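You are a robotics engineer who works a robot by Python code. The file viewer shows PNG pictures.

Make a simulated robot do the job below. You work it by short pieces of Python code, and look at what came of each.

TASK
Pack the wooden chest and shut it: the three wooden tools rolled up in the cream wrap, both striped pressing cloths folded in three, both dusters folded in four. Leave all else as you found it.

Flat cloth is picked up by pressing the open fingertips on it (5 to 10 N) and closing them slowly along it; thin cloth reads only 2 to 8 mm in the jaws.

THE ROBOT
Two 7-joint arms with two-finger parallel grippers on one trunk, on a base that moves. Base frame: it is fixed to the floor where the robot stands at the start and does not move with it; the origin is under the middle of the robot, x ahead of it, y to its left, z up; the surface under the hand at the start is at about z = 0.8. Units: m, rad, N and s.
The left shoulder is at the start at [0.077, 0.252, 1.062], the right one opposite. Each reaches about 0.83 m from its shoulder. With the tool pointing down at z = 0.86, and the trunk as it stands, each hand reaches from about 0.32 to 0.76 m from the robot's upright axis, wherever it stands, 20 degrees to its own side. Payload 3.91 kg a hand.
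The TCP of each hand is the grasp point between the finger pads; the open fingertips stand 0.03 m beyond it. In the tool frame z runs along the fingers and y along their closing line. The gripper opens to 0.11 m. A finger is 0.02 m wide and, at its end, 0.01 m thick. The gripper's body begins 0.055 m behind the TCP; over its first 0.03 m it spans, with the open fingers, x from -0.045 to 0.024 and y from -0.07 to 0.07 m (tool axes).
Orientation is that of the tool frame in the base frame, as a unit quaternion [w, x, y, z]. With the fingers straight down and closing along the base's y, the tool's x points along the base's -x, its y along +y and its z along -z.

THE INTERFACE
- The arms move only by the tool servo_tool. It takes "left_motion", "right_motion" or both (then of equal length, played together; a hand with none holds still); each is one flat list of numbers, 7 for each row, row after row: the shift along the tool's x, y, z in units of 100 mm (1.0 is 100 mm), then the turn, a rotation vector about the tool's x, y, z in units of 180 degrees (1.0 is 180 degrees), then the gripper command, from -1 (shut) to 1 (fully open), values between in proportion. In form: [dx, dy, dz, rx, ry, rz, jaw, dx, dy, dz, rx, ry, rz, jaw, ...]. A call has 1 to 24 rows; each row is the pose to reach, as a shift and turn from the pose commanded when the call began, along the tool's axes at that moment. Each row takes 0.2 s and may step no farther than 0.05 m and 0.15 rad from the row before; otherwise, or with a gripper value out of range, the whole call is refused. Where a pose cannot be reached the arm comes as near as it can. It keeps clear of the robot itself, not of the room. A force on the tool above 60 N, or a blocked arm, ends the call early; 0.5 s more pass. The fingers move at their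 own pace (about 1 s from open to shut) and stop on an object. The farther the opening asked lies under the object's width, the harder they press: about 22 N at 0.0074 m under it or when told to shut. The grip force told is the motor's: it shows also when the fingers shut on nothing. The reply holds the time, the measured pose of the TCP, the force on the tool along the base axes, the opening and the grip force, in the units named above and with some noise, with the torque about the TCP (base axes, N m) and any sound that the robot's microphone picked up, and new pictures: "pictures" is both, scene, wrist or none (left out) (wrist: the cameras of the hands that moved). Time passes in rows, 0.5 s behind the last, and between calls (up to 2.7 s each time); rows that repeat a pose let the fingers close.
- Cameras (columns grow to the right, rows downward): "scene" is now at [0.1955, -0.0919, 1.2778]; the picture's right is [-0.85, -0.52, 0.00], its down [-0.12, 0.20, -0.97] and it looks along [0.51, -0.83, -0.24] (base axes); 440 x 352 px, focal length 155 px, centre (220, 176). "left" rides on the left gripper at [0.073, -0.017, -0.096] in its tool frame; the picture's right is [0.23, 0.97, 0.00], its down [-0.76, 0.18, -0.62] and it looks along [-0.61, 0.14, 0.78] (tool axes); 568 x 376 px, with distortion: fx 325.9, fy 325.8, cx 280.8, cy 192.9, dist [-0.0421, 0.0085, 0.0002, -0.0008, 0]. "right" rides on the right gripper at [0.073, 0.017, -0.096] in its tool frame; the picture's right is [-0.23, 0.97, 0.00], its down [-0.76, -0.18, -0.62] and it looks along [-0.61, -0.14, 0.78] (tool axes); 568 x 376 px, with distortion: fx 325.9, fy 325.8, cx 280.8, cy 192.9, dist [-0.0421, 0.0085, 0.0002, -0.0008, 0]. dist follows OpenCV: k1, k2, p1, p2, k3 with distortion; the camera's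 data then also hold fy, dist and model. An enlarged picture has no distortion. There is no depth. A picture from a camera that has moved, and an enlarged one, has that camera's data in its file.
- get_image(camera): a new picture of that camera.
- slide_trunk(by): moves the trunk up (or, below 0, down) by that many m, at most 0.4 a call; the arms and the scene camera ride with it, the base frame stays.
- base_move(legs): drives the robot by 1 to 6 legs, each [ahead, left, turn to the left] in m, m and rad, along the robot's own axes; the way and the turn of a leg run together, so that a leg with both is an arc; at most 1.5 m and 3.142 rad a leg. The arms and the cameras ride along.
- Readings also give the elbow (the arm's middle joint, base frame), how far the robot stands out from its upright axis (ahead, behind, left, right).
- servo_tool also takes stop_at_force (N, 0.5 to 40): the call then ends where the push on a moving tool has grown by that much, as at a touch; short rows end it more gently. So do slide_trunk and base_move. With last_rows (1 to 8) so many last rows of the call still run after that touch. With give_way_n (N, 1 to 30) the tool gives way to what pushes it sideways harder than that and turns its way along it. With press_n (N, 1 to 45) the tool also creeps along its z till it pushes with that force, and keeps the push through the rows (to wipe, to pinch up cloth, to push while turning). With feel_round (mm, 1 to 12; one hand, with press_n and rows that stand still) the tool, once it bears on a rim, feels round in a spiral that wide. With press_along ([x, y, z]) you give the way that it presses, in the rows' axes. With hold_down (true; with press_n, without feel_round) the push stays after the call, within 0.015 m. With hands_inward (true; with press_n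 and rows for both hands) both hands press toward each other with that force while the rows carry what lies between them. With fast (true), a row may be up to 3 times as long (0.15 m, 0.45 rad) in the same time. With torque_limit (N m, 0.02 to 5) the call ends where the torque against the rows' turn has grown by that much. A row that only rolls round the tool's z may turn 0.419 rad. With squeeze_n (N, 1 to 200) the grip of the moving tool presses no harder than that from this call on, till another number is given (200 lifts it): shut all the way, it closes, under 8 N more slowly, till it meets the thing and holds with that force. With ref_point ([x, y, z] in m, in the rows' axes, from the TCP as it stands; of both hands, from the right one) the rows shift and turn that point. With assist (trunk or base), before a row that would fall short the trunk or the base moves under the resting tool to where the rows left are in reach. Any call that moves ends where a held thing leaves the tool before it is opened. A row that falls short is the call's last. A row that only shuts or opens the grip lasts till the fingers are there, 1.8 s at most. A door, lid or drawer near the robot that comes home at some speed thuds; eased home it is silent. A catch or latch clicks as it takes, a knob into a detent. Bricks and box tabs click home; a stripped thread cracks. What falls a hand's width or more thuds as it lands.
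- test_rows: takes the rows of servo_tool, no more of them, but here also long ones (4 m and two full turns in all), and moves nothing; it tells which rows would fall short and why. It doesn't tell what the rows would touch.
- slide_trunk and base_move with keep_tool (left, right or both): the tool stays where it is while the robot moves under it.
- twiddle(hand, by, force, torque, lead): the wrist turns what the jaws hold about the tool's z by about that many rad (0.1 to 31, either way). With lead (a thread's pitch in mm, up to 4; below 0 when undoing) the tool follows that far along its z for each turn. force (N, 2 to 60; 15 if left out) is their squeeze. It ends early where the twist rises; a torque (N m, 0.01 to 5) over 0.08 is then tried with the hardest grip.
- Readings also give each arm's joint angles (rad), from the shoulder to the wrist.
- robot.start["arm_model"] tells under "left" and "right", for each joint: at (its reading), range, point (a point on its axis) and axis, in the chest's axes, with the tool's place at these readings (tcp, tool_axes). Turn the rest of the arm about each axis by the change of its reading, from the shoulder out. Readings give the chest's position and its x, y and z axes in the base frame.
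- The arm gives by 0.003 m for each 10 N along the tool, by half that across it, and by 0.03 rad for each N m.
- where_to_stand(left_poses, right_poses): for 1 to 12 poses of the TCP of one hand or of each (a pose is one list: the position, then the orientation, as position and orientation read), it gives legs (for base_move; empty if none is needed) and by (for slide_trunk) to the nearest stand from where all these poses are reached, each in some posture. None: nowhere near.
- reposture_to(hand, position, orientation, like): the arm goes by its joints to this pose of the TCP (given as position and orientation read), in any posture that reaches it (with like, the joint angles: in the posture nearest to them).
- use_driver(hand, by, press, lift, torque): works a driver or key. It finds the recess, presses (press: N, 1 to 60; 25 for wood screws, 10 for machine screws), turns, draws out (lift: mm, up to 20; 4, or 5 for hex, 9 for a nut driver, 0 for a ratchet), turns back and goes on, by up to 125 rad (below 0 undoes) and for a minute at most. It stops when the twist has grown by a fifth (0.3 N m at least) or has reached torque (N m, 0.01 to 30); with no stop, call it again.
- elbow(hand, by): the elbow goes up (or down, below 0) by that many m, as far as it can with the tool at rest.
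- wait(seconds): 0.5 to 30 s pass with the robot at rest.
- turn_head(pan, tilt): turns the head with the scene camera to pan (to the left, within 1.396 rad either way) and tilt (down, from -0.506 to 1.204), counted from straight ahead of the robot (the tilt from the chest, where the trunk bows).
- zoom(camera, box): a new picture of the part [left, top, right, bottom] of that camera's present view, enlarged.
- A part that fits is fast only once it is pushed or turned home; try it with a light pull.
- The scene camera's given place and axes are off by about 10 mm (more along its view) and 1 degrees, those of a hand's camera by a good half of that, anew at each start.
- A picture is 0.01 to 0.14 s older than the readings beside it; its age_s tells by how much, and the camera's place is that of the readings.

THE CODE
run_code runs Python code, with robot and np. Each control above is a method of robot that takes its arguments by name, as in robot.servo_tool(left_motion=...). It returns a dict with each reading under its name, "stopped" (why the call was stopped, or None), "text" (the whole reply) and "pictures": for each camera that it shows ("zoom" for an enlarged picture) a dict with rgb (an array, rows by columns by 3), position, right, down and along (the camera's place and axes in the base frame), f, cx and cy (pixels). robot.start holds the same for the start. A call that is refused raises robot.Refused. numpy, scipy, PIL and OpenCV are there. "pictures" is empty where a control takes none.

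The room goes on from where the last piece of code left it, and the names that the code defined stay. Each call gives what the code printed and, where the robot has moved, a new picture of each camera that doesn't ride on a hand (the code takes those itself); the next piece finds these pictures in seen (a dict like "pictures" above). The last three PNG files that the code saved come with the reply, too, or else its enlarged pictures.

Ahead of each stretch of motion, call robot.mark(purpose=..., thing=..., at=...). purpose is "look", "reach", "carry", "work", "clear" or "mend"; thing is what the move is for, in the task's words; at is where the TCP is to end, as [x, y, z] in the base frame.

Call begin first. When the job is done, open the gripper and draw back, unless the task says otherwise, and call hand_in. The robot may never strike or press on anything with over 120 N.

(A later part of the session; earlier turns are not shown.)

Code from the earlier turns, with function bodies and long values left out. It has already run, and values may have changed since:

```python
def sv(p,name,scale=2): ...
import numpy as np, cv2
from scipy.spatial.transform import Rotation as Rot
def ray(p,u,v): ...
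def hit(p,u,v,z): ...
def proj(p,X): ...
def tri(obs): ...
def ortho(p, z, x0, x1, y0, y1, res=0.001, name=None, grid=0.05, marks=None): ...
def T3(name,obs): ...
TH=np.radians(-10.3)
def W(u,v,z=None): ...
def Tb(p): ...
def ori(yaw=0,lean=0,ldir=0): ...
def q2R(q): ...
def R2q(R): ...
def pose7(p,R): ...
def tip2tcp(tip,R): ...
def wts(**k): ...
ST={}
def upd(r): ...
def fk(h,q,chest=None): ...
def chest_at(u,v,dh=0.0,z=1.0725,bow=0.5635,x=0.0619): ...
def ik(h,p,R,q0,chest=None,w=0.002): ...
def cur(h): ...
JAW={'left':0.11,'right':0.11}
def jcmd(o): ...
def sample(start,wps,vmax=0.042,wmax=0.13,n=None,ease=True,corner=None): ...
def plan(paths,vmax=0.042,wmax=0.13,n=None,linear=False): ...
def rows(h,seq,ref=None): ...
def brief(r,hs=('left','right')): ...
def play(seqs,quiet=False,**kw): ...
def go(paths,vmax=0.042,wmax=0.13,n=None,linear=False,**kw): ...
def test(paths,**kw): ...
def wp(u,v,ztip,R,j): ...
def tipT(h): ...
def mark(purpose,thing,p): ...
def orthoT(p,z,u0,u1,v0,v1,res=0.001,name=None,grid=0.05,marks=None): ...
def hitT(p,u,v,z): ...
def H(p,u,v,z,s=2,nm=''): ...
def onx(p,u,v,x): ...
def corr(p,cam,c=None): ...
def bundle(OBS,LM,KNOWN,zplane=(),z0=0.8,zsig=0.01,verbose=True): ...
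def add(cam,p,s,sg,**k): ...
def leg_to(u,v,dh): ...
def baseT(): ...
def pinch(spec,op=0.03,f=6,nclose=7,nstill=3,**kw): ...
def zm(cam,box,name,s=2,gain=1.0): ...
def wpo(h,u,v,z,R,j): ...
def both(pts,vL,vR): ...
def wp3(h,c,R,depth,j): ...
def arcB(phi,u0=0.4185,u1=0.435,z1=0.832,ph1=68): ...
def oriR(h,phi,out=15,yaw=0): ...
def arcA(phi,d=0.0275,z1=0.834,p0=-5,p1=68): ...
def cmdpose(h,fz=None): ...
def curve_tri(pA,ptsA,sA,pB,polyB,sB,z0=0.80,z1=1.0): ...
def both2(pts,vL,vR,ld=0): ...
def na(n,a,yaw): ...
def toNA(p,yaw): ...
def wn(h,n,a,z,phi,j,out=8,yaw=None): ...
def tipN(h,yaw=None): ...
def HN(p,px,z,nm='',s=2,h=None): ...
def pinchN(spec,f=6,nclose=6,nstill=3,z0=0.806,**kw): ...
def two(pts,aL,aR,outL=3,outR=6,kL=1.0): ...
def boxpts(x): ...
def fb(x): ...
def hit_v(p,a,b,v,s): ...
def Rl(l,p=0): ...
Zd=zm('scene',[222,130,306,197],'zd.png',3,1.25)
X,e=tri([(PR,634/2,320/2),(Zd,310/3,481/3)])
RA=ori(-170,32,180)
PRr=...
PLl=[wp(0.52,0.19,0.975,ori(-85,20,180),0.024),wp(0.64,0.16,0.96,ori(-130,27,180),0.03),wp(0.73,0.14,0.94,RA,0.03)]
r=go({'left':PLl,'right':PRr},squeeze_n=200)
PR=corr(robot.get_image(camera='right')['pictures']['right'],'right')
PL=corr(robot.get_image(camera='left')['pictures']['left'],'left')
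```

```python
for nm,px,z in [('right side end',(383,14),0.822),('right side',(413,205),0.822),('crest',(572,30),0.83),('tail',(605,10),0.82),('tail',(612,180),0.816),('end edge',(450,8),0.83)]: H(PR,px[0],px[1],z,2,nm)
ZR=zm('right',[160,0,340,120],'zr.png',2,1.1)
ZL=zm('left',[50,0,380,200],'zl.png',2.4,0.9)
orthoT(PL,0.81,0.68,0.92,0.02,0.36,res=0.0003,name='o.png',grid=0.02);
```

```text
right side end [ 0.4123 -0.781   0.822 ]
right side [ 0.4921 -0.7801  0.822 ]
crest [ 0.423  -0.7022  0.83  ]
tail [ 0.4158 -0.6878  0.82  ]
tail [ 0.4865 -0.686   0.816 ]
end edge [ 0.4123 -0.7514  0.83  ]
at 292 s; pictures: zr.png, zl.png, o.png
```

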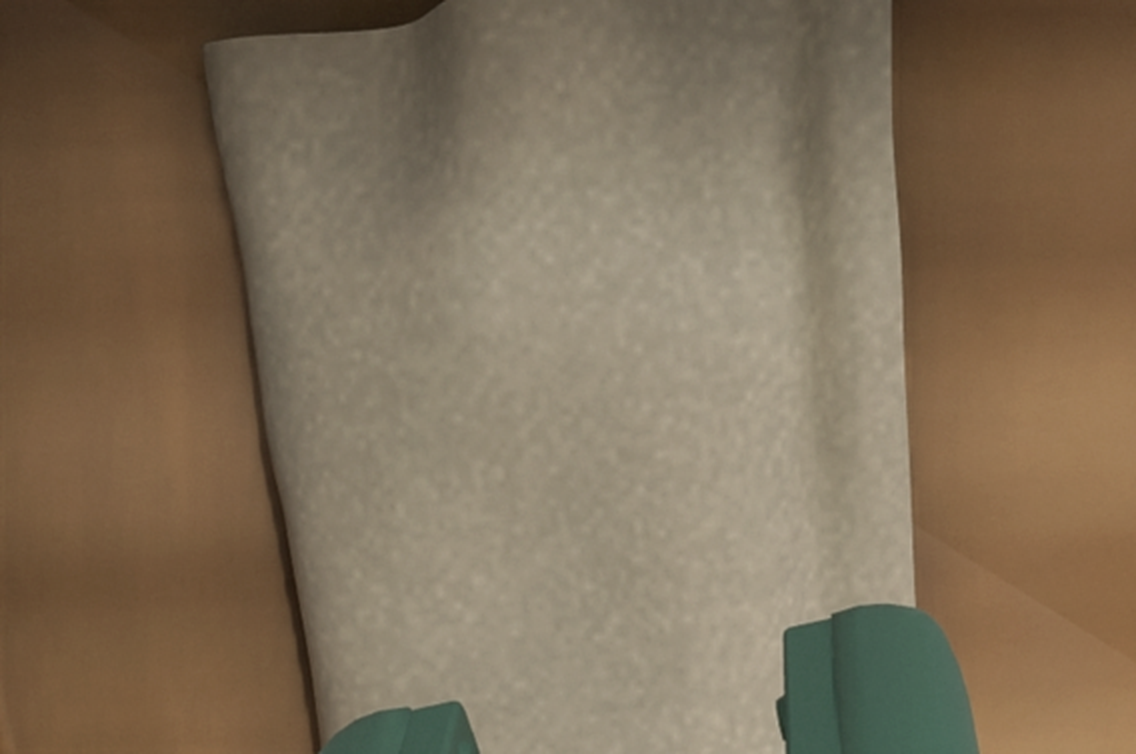

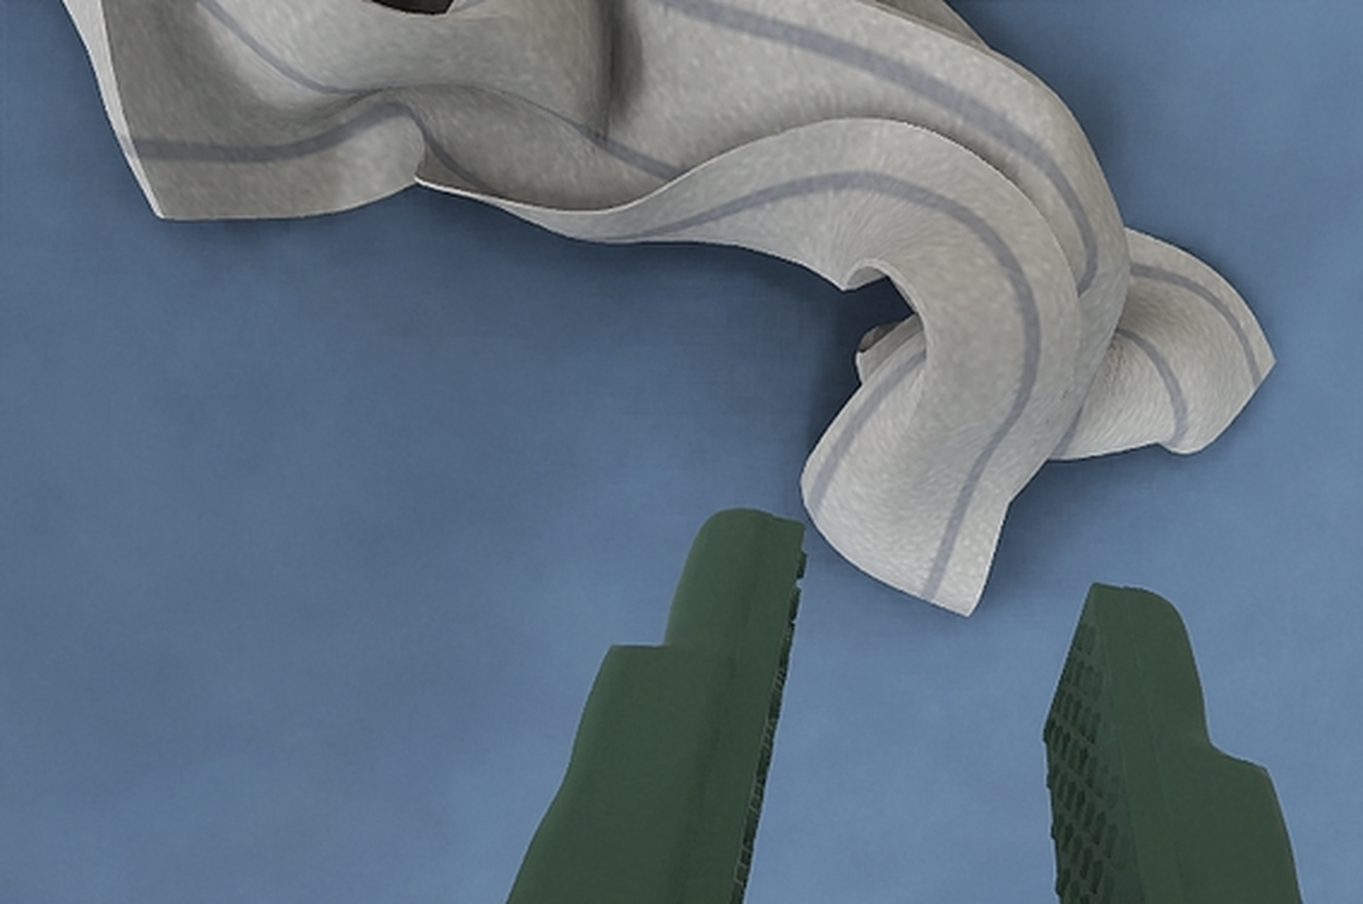

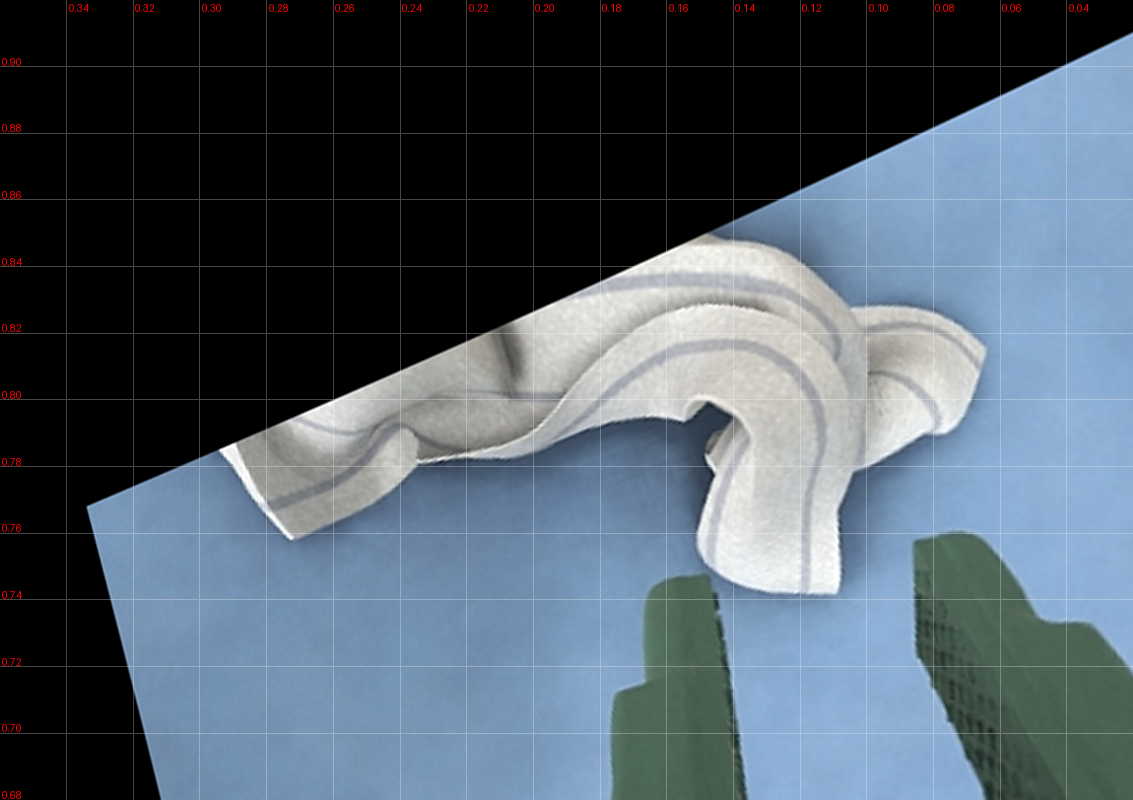

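```python
Rm=Rl(2,0); um=0.541
mark('mend','rolled cream wrap',tip2tcp(W(um,-0.749,0.816),Rm))
P={'right':[wp(0.51,-0.735,0.95,ori(4,5,20),0.07),wp(um,-0.749,0.89,Rm,0.10),wp(um,-0.749,0.85,Rm,0.10)]}
r=go(P,vmax=0.03)
PR=corr(robot.get_image(camera='right')['pictures']['right'],'right'); sv(PR,'r.png',2)
Ze=zm('scene',[222,130,306,197],'ze.png',3,1.2)
```

```text
t=294.0 
 right T[ 0.5415 -0.7482  0.8789] z^[-0.01 -0.04 -1.  ] open 0.1003 grip 0.1 F[ 0.5 -0.1 -0.5] q[ 2.03  1.07 -2.1   0.94  1.85 -1.21 -0.2 ] elbowT[ 0.26 -0.66  1.17]
  > right joints allow a turn about the tool's z of: [3.142, -2.793]
 rows 6 err 0.0012
at 294 s; pictures: scene, r.png, ze.png
```

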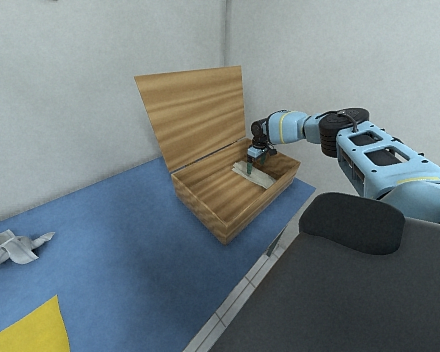

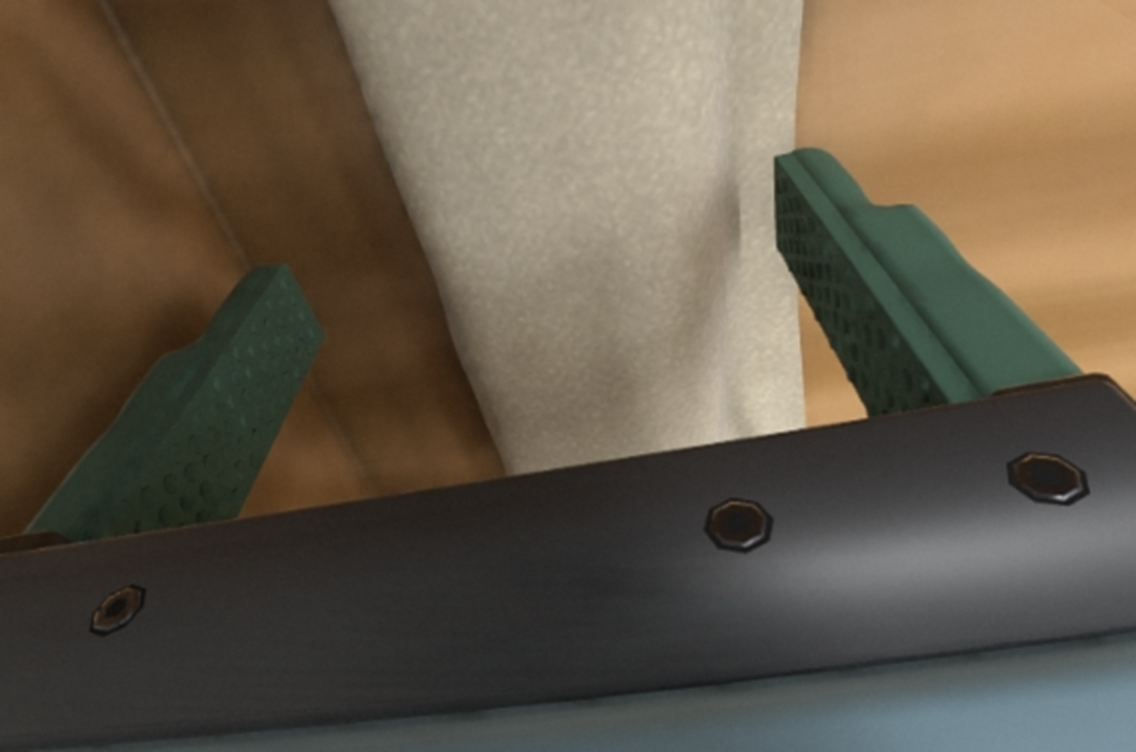

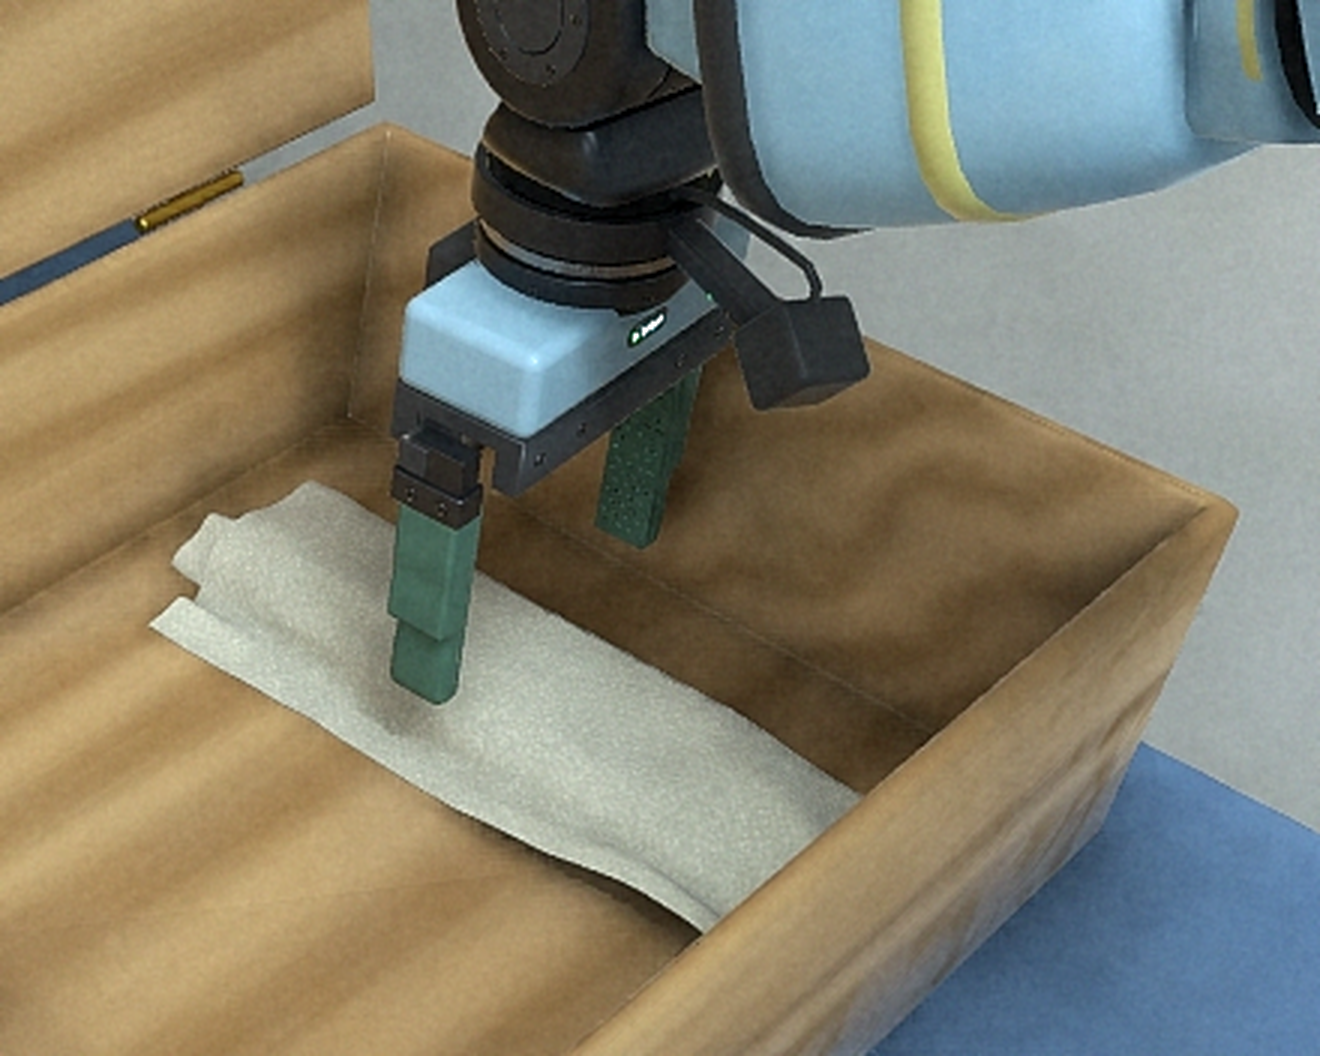

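```python
for nm,px,z in [('right side',(435,280),0.822),('groove',(738,200),0.816),('groove',(735,60),0.816),('tail',(799,80),0.815),('tail',(802,380),0.815),('wall',(180,150),0.813)]: H(PR,px[0],px[1],z,2,nm)
r=go({'right':[wp(um,-0.751,0.828,Rm,0.10)]},vmax=0.02,quiet=True)
r=go({'right':[wp(um,-0.751,0.810,Rm,0.10)]},vmax=0.004,stop_at_force=2.5)
print(tipT('right'))
PR=corr(robot.get_image(camera='right')['pictures']['right'],'right'); sv(PR,'r.png',2)
Ze=zm('scene',[222,140,296,199],'ze.png',3,1.2)
```

```text
right side [ 0.5568 -0.7807  0.822 ]
groove [ 0.5522 -0.7018  0.816 ]
groove [ 0.5198 -0.7009  0.816 ]
tail [ 0.5268 -0.6871  0.815 ]
tail [ 0.6133 -0.6851  0.815 ]
wall [ 0.514  -0.8352  0.813 ]
t=296.3 
 right T[ 0.5411 -0.7503  0.847 ] z^[ 0.   -0.03 -1.  ] open 0.1001 grip 0.0 F[ 0.  -0.1  0.2] q[ 1.93  1.04 -2.06  0.88  1.88 -1.15 -0.24] elbowT[ 0.27 -0.65  1.15]
 STOPPED: stopped in row 5 (right hand): the force on the tool changed by as much as was asked; the commanded pose now lies on the row's line, as far along as the tool got
  > right joints allow a turn about the tool's z of: [3.316, -2.793]
  > stopped in row 5 (right hand): the force on the tool changed by as much as was asked; the commanded pose now lies on the row's line, as far along as the tool got
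 rows 5 err 0.0070
[ 0.54111775 -0.75130568  0.81701541]
at 296 s; pictures: scene, r.png, ze.png
```

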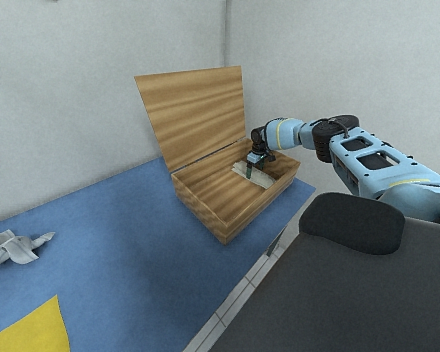

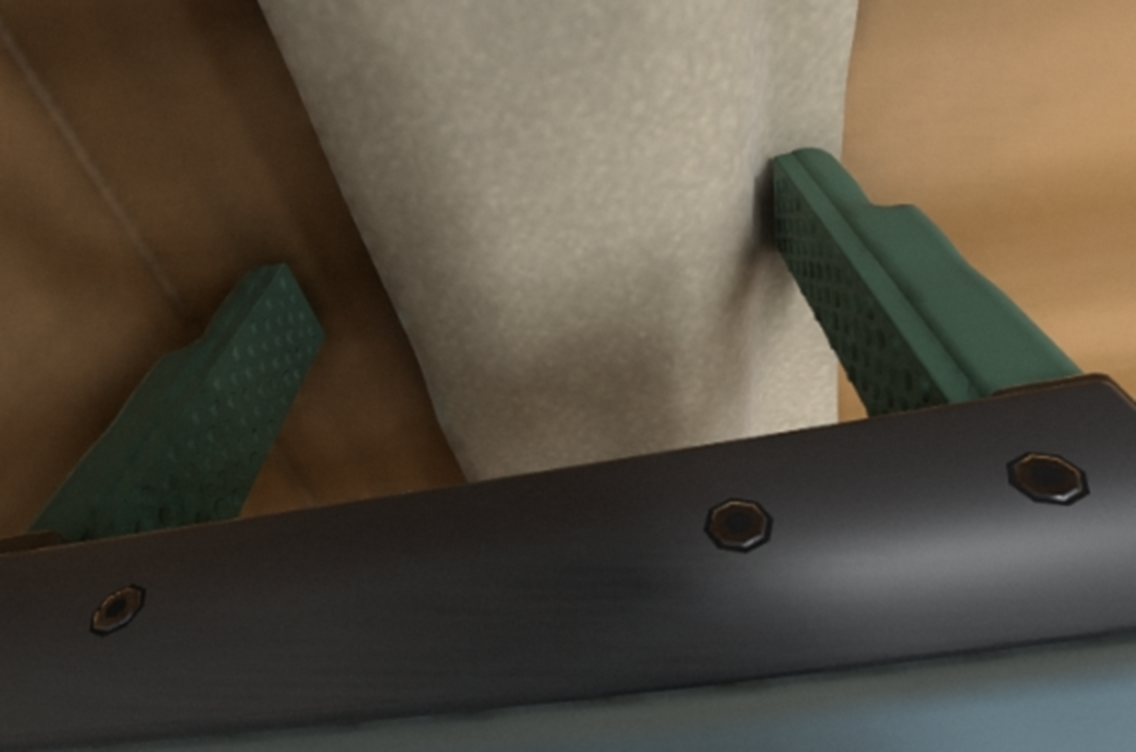

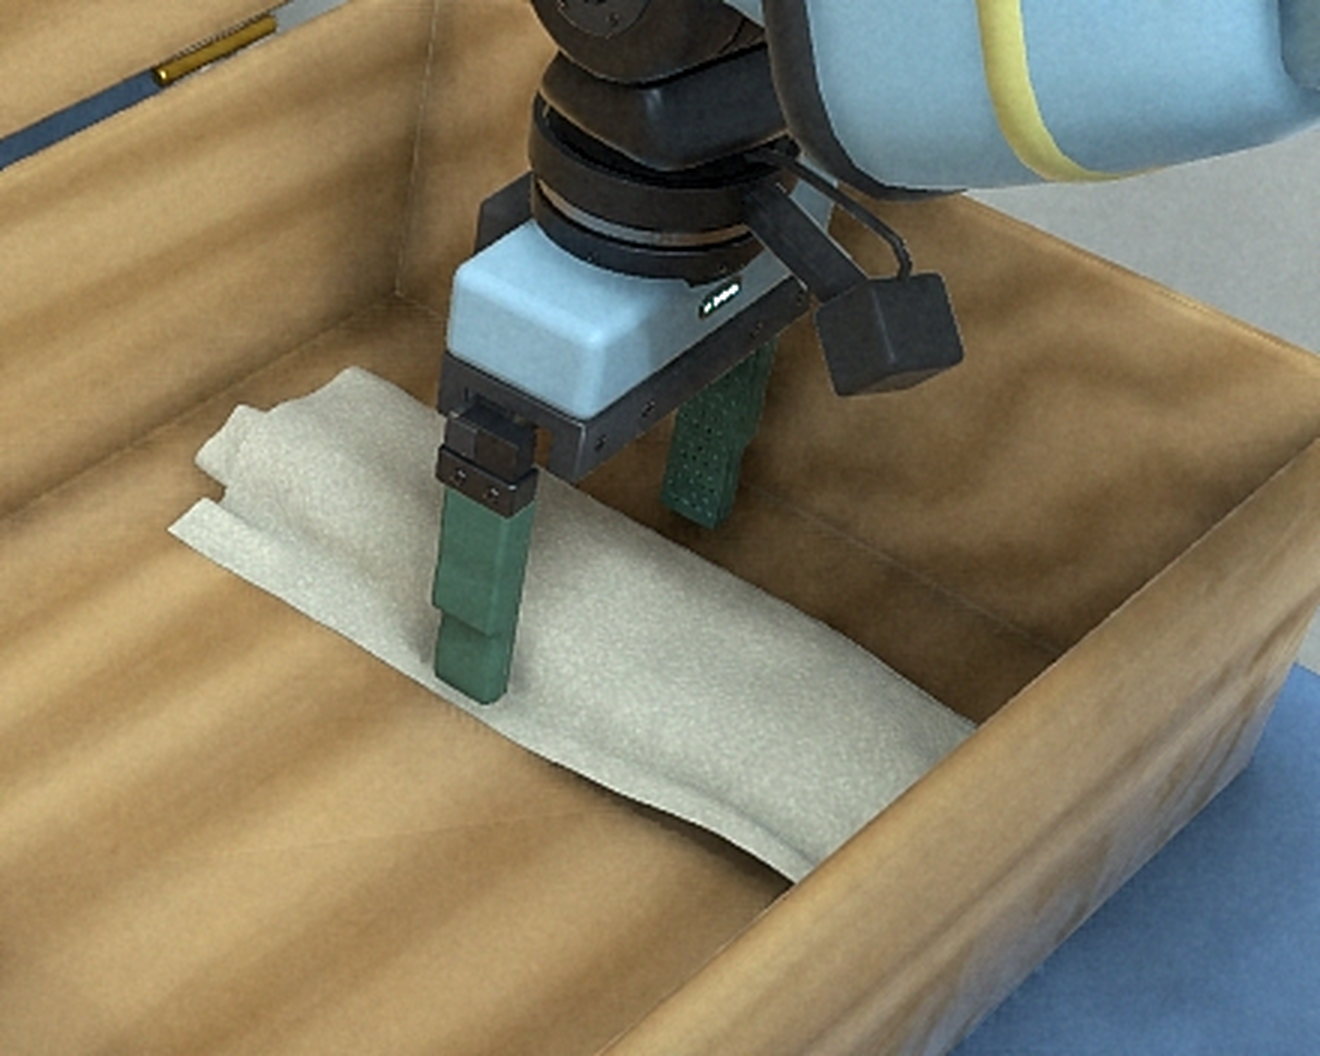

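```python
z=tipT('right')[2]
seq=[wp(um,-0.751,z,Rm,0.10)]*2+[wp(um,-0.751+0.04*k/8,z,Rm,0.10) for k in range(1,9)]
r=play({'right':seq},press_n=4)
print(tipT('right'))
PR=corr(robot.get_image(camera='right')['pictures']['right'],'right'); sv(PR,'r.png',2)
Ze=zm('scene',[218,140,292,199],'ze.png',3,1.2)
```

```text
t=298.6 
 right T[ 0.5404 -0.7117  0.8468] z^[ 0.01 -0.04 -1.  ] open 0.0998 grip 0.0 F[-0.7 -3.7  4.8] q[ 1.97  1.08 -2.07  1.07  1.79 -1.13 -0.06] elbowT[ 0.26 -0.66  1.16]
  > right joints allow a turn about the tool's z of: [3.142, -2.967]
 rows 10 err 0.0018
[ 0.54057748 -0.71271546  0.8168197 ]
at 299 s; pictures: scene, r.png, ze.png
```

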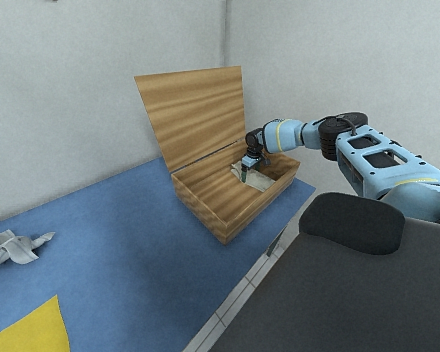

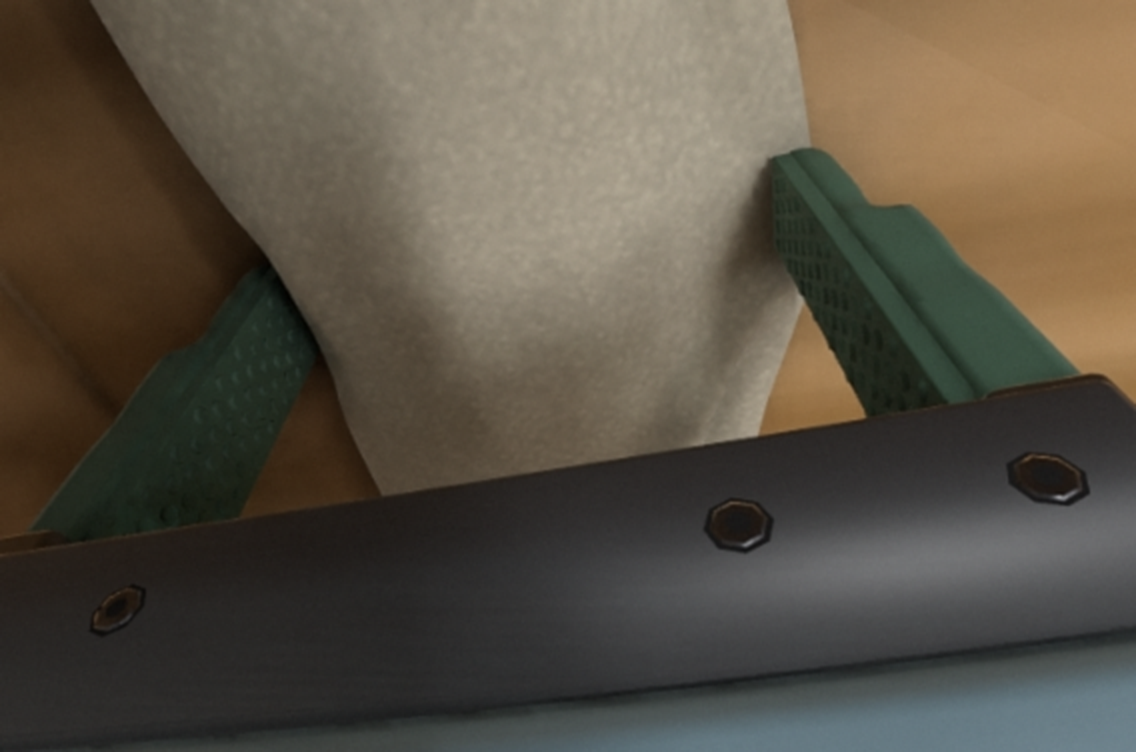

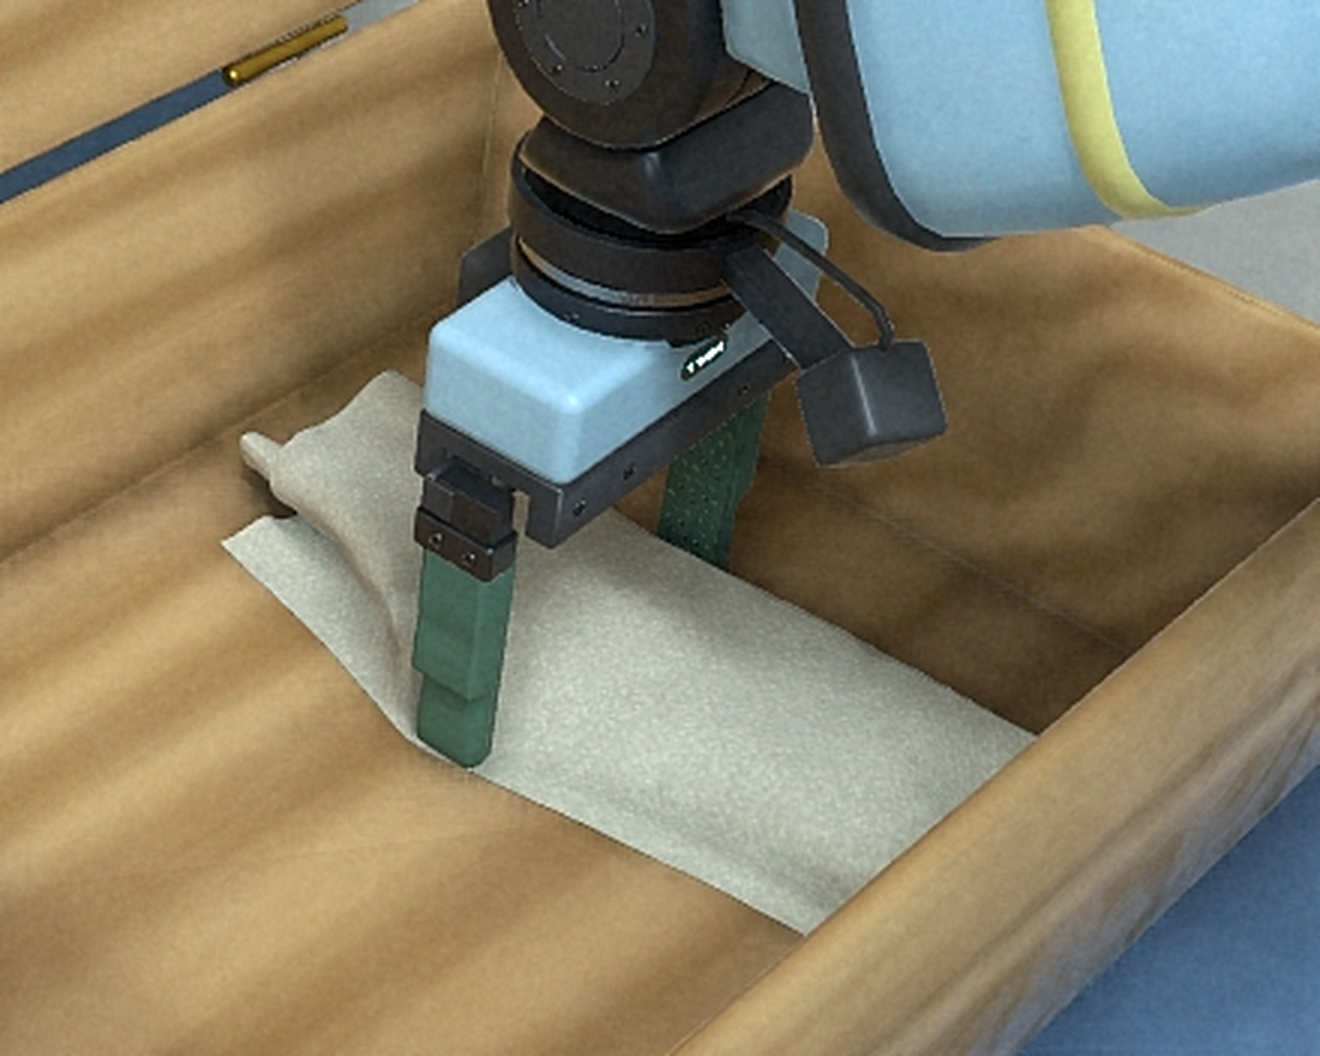

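```python
R0m=Rl(0,0)
r=go({'right':[wp(um,-0.713,0.829,Rm,0.10),wp(um,-0.729,0.832,R0m,0.07),wp(um,-0.729,0.8185,R0m,0.07)]},vmax=0.008,quiet=True); print(ST['right_ft_force'],tipT('right'))
PR=corr(robot.get_image(camera='right')['pictures']['right'],'right'); sv(PR,'r.png',2)
Ze=zm('scene',[218,140,292,199],'ze.png',3,1.2)
```

```text
[-0.2, 0.3, 0.4] [ 0.54109367 -0.72624001  0.81660054]
at 301 s; pictures: scene, r.png, ze.png
```

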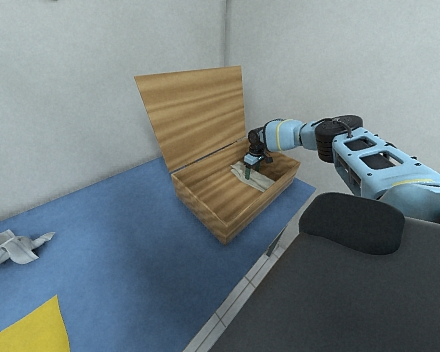

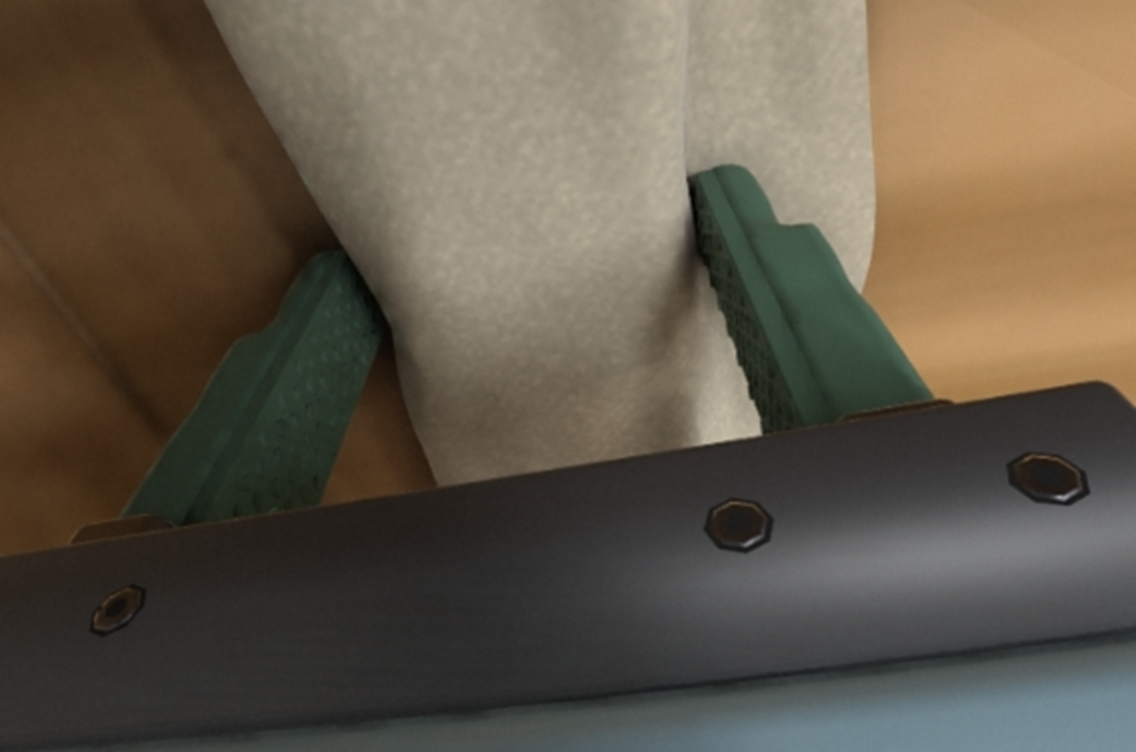

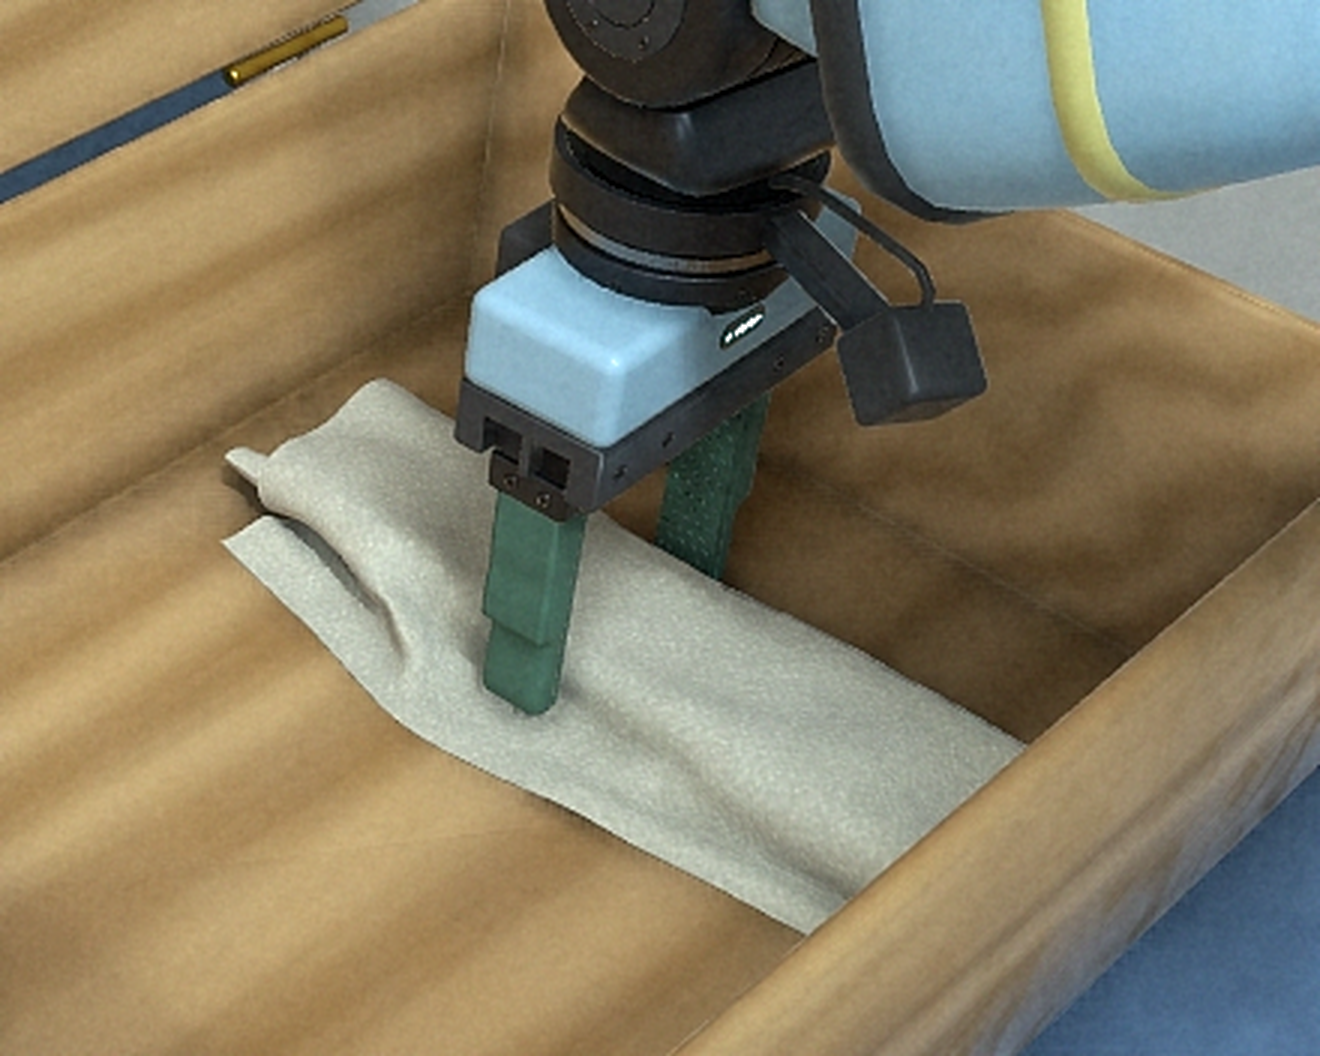

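```python
t=tipT('right')
r=play({'right':[wp(um,t[1],t[2],R0m,0.0)]},squeeze_n=6.5)
if ST['right_finger_force']<3:
    r=upd(robot.wait(seconds=0.5)); brief(r,['right'])
w=ST['right_opening']; print(w,ST['right_finger_force'])
ok=ST['right_finger_force']>3 and w>0.035
if ok:
    P={'right':[wp(um,t[1],0.835,R0m,0),wp(um,-0.745,0.868,Rl(8,2),0),wp(um,-0.776,0.878,Rl(15,2),0)]}
    r=go(P,vmax=0.016)
PR=corr(robot.get_image(camera='right')['pictures']['right'],'right'); sv(PR,'r.png',2)
Ze=zm('scene',[218,140,292,199],'ze.png',3,1.2)
```

```text
t=301.8 
 right T[ 0.5412 -0.7265  0.8473] z^[ 0. -0. -1.] open 0.0629 grip 5.7 F[-0.3 -0.4  2.3] q[ 1.93  1.07 -2.02  0.97  1.84 -1.16 -0.16] elbowT[ 0.26 -0.66  1.15]
  > right joints allow a turn about the tool's z of: [3.142, -2.793]
 rows 1 err 0.0008
0.0629 5.7
t=303.2 
 right T[ 0.5405 -0.7388  0.8934] z^[ 0.03 -0.12 -0.99] open 0.0465 grip 0.1 F[-0.2  0.1  0.1] q[ 2.1   1.13 -2.11  1.12  1.69 -1.18 -0.04] elbowT[ 0.25 -0.67  1.18]
 STOPPED: stopped in row 4 (right hand): the held thing left the tool; the commanded pose is now the measured one
  > right joints allow a turn about the tool's z of: [2.967, -2.967]
  > stopped in row 4 (right hand): the held thing left the tool; the commanded pose is now the measured one
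 rows 6 err 0.0324
at 305 s; pictures: scene, r.png, ze.png
```

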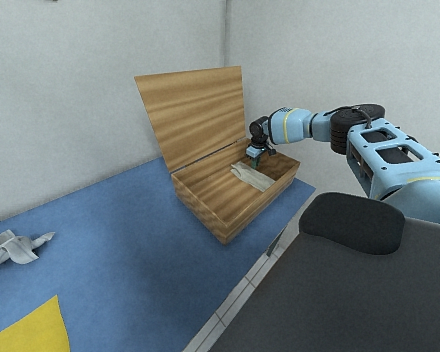

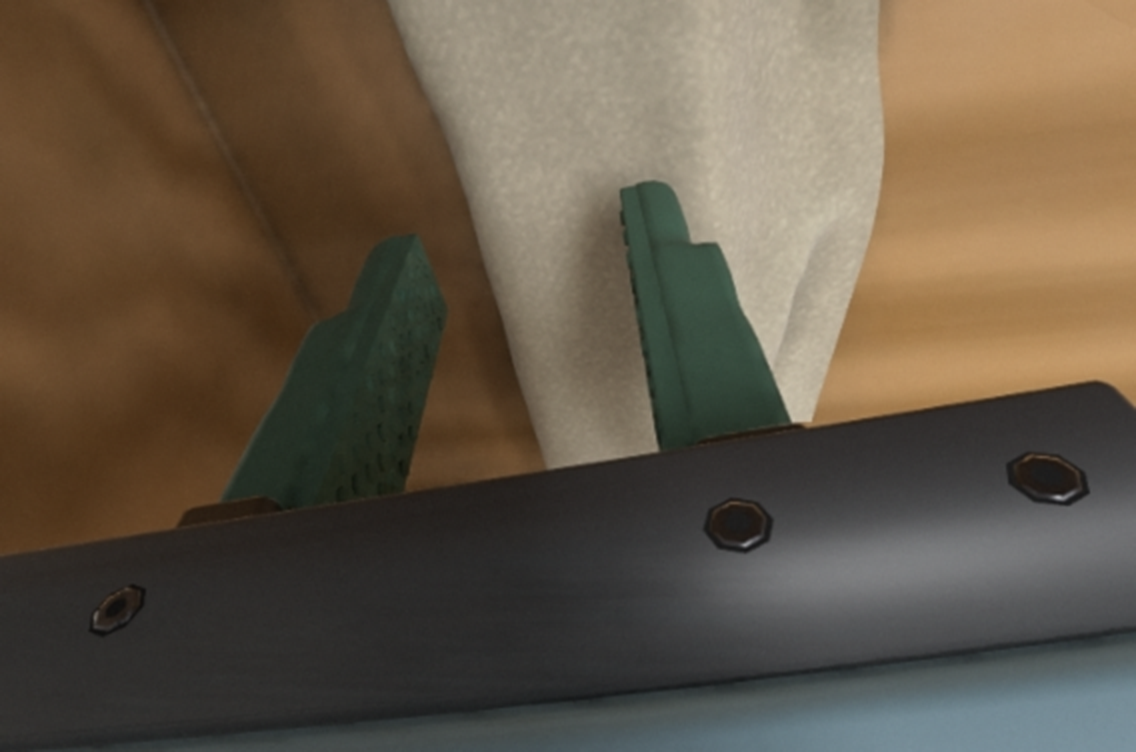

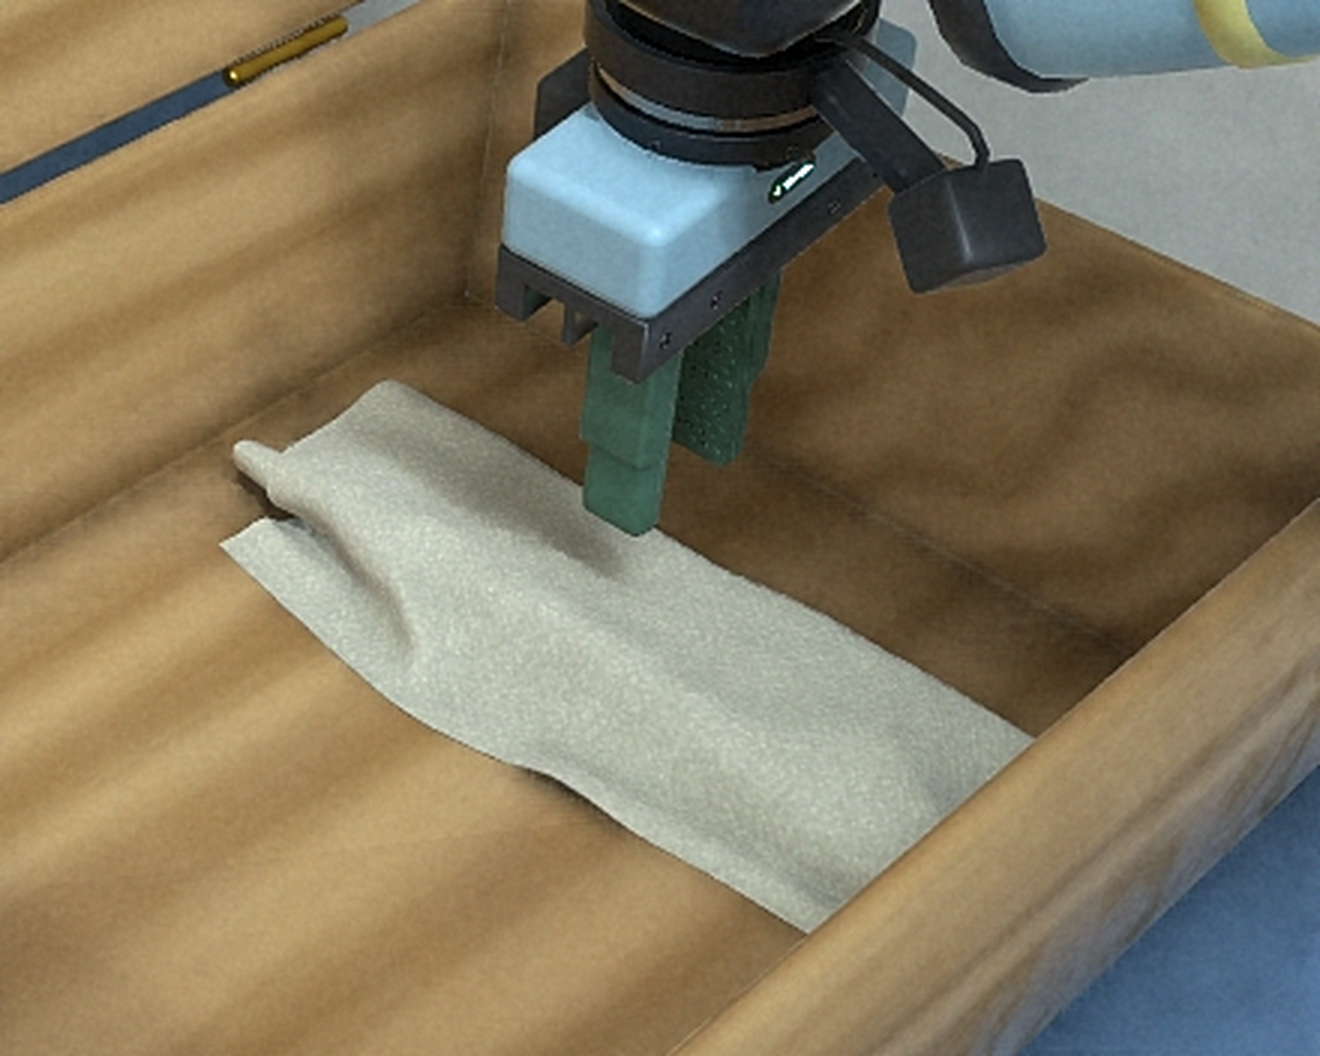

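```python
import itertools
def chestpose(u,v,dh):
    # from the present chest pose, moved rigidly with the base
    x,y,h=ST['robot x, y, heading']; cp=np.array(ST['chest position']); ca=np.array(ST['chest axes']).T
    R0=Rot.from_euler('z',h); R1=Rot.from_euler('z',TH+np.radians(dh))
    return W(u,v,0)+R1.apply(R0.inv().apply(cp-[x,y,0])), (R1*R0.inv()).as_matrix()@ca
qL0=np.array([1.7,0.3,-1.6,1.3,1.35,-1.4,0]); qR0=np.array([2.0,0.3,-2.0,1.3,1.8,-1.1,-0.6])
def reach(base,poses,verbose=True):
    ch=chestpose(*base); out=[]
    for h,(u,v,z,R) in poses:
        q=(qL0 if h=='left' else qR0).copy()
        for _ in range(3): q,e=ik(h,wp(u,v,z,R,0)[0],R,q,ch)
        pts=fk(h,q,ch)[2]; out.append((e,q[3]))
        if verbose: print(h,(u,v),'err %.3f'%e,q.round(2),'elb',Tb(pts[3]).round(2),'sh',Tb(pts[1]).round(2))
    return out
poses=[('left',(0.62,-0.48,0.815,oriR('left',5,0))),('left',(0.41,-0.48,0.815,oriR('left',-20,0))),('left',(0.58,-0.48,0.815,oriR('left',-10,0))),('right',(0.62,-0.64,0.815,oriR('right',5,3))),('right',(0.41,-0.64,0.815,oriR('right',-20,3))),('right',(0.58,-0.64,0.815,oriR('right',-10,3)))]
for b in [(0.04,-0.38,-18),(0.04,-0.42,-10),(0.04,-0.45,-12),(0.04,-0.5,0)]:
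    print(b); reach(b,poses)
w=robot.where_to_stand(left_poses=[pose7(*wp(*p[1],0)[:2]) for p in poses[:3]],right_poses=[pose7(*wp(*p[1],0)[:2]) for p in poses[3:]]); print(w['text'])
```

```text
(0.04, -0.38, -18)
left (0.62, -0.48) err 0.000 [ 1.74  0.28 -1.63  1.25  1.31 -1.36 -0.25] elb [ 0.49 -0.2   1.1 ] sh [ 0.17 -0.16  1.17]
left (0.41, -0.48) err 0.000 [ 1.61  0.34 -1.57  1.67  1.57 -1.46  0.05] elb [ 0.48 -0.17  1.06] sh [ 0.17 -0.16  1.17]
left (0.58, -0.48) err 0.000 [ 1.69  0.25 -1.54  1.15  1.5  -1.48 -0.36] elb [ 0.49 -0.2   1.08] sh [ 0.17 -0.16  1.17]
right (0.62, -0.64) err 0.000 [ 1.9   0.11 -1.97  0.9   1.78 -1.11 -1.13] elb [ 0.33 -0.75  1.14] sh [ 0.01 -0.64  1.17]
right (0.41, -0.64) err 0.000 [ 1.98  0.4  -2.06  1.57  1.89 -1.3  -0.83] elb [ 0.28 -0.84  1.16] sh [ 0.01 -0.64  1.17]
right (0.58, -0.64) err 0.000 [ 1.86  0.04 -1.94  0.72  1.9  -1.39 -1.24] elb [ 0.33 -0.72  1.13] sh [ 0.01 -0.64  1.17]
(0.04, -0.42, -10)
left (0.62, -0.48) err 0.000 [ 1.74  0.17 -1.63  1.17  1.32 -1.36 -0.36] elb [ 0.46 -0.21  1.1 ] sh [ 0.14 -0.18  1.17]
left (0.41, -0.48) err 0.000 [ 1.62  0.27 -1.59  1.64  1.57 -1.49 -0.04] elb [ 0.45 -0.18  1.06] sh [ 0.14 -0.18  1.17]
left (0.58, -0.48) err 0.000 [ 1.7   0.14 -1.55  1.06  1.5  -1.5  -0.47] elb [ 0.46 -0.22  1.08] sh [ 0.14 -0.18  1.17]
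right (0.62, -0.64) err 0.000 [ 1.95  0.29 -2.02  1.16  1.73 -1.05 -0.9 ] elb [ 0.36 -0.8   1.15] sh [ 0.05 -0.68  1.17]
right (0.41, -0.64) err 0.000 [ 2.01  0.51 -2.09  1.73  1.87 -1.22 -0.66] elb [ 0.32 -0.87  1.17] sh [ 0.05 -0.68  1.17]
right (0.58, -0.64) err 0.000 [ 1.91  0.24 -1.98  1.04  1.89 -1.3  -1.02] elb [ 0.36 -0.79  1.14] sh [ 0.05 -0.68  1.17]
(0.04, -0.45, -12)
left (0.62, -0.48) err 0.000 [ 1.74  0.32 -1.64  1.31  1.31 -1.35 -0.32] elb [ 0.47 -0.21  1.1 ] sh [ 0.15 -0.22  1.17]
left (0.41, -0.48) err 0.000 [ 1.62  0.41 -1.6   1.75  1.57 -1.47 -0.03] elb [ 0.46 -0.18  1.06] sh [ 0.15 -0.22  1.17]
left (0.58, -0.48) err 0.000 [ 1.69  0.29 -1.56  1.22  1.5  -1.49 -0.43] elb [ 0.47 -0.21  1.08] sh [ 0.15 -0.22  1.17]
right (0.62, -0.64) err 0.000 [ 1.94  0.17 -2.01  1.08  1.74 -1.07 -0.89] elb [ 0.36 -0.81  1.15] sh [ 0.04 -0.71  1.17]
right (0.41, -0.64) err 0.000 [ 1.99  0.4  -2.06  1.68  1.89 -1.23 -0.63] elb [ 0.33 -0.88  1.17] sh [ 0.04 -0.71  1.17]
right (0.58, -0.64) err 0.000 [ 1.89  0.12 -1.96  0.95  1.89 -1.32 -1.01] elb [ 0.36 -0.79  1.14] sh [ 0.04 -0.71  1.17]
(0.04, -0.5, 0)
left (0.62, -0.48) err 0.000 [ 1.74  0.12 -1.64  1.13  1.32 -1.34 -0.52] elb [ 0.42 -0.24  1.1 ] sh [ 0.1  -0.25  1.17]
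left (0.41, -0.48) err 0.000 [ 1.63  0.28 -1.61  1.65  1.58 -1.53 -0.2 ] elb [ 0.4  -0.18  1.06] sh [ 0.1  -0.25  1.17]
left (0.58, -0.48) err 0.000 [ 1.7   0.08 -1.56  1.01  1.49 -1.52 -0.64] elb [ 0.42 -0.25  1.09] sh [ 0.1  -0.25  1.17]
right (0.62, -0.64) err 0.000 [ 2.    0.39 -2.07  1.37  1.66 -1.01 -0.62] elb [ 0.41 -0.86  1.17] sh [ 0.1  -0.75  1.17]
right (0.41, -0.64) err 0.000 [ 2.02  0.55 -2.11  1.86  1.85 -1.13 -0.41] elb [ 0.39 -0.9   1.17] sh [ 0.1  -0.75  1.17]
right (0.58, -0.64) err 0.000 [ 1.96  0.37 -2.01  1.27  1.88 -1.22 -0.76] elb [ 0.41 -0.85  1.16] sh [ 0.1  -0.75  1.17]
legs: [[0.15, -0.3, 0.0]]
by: 0.0
at 306 s; pictures: scene
```

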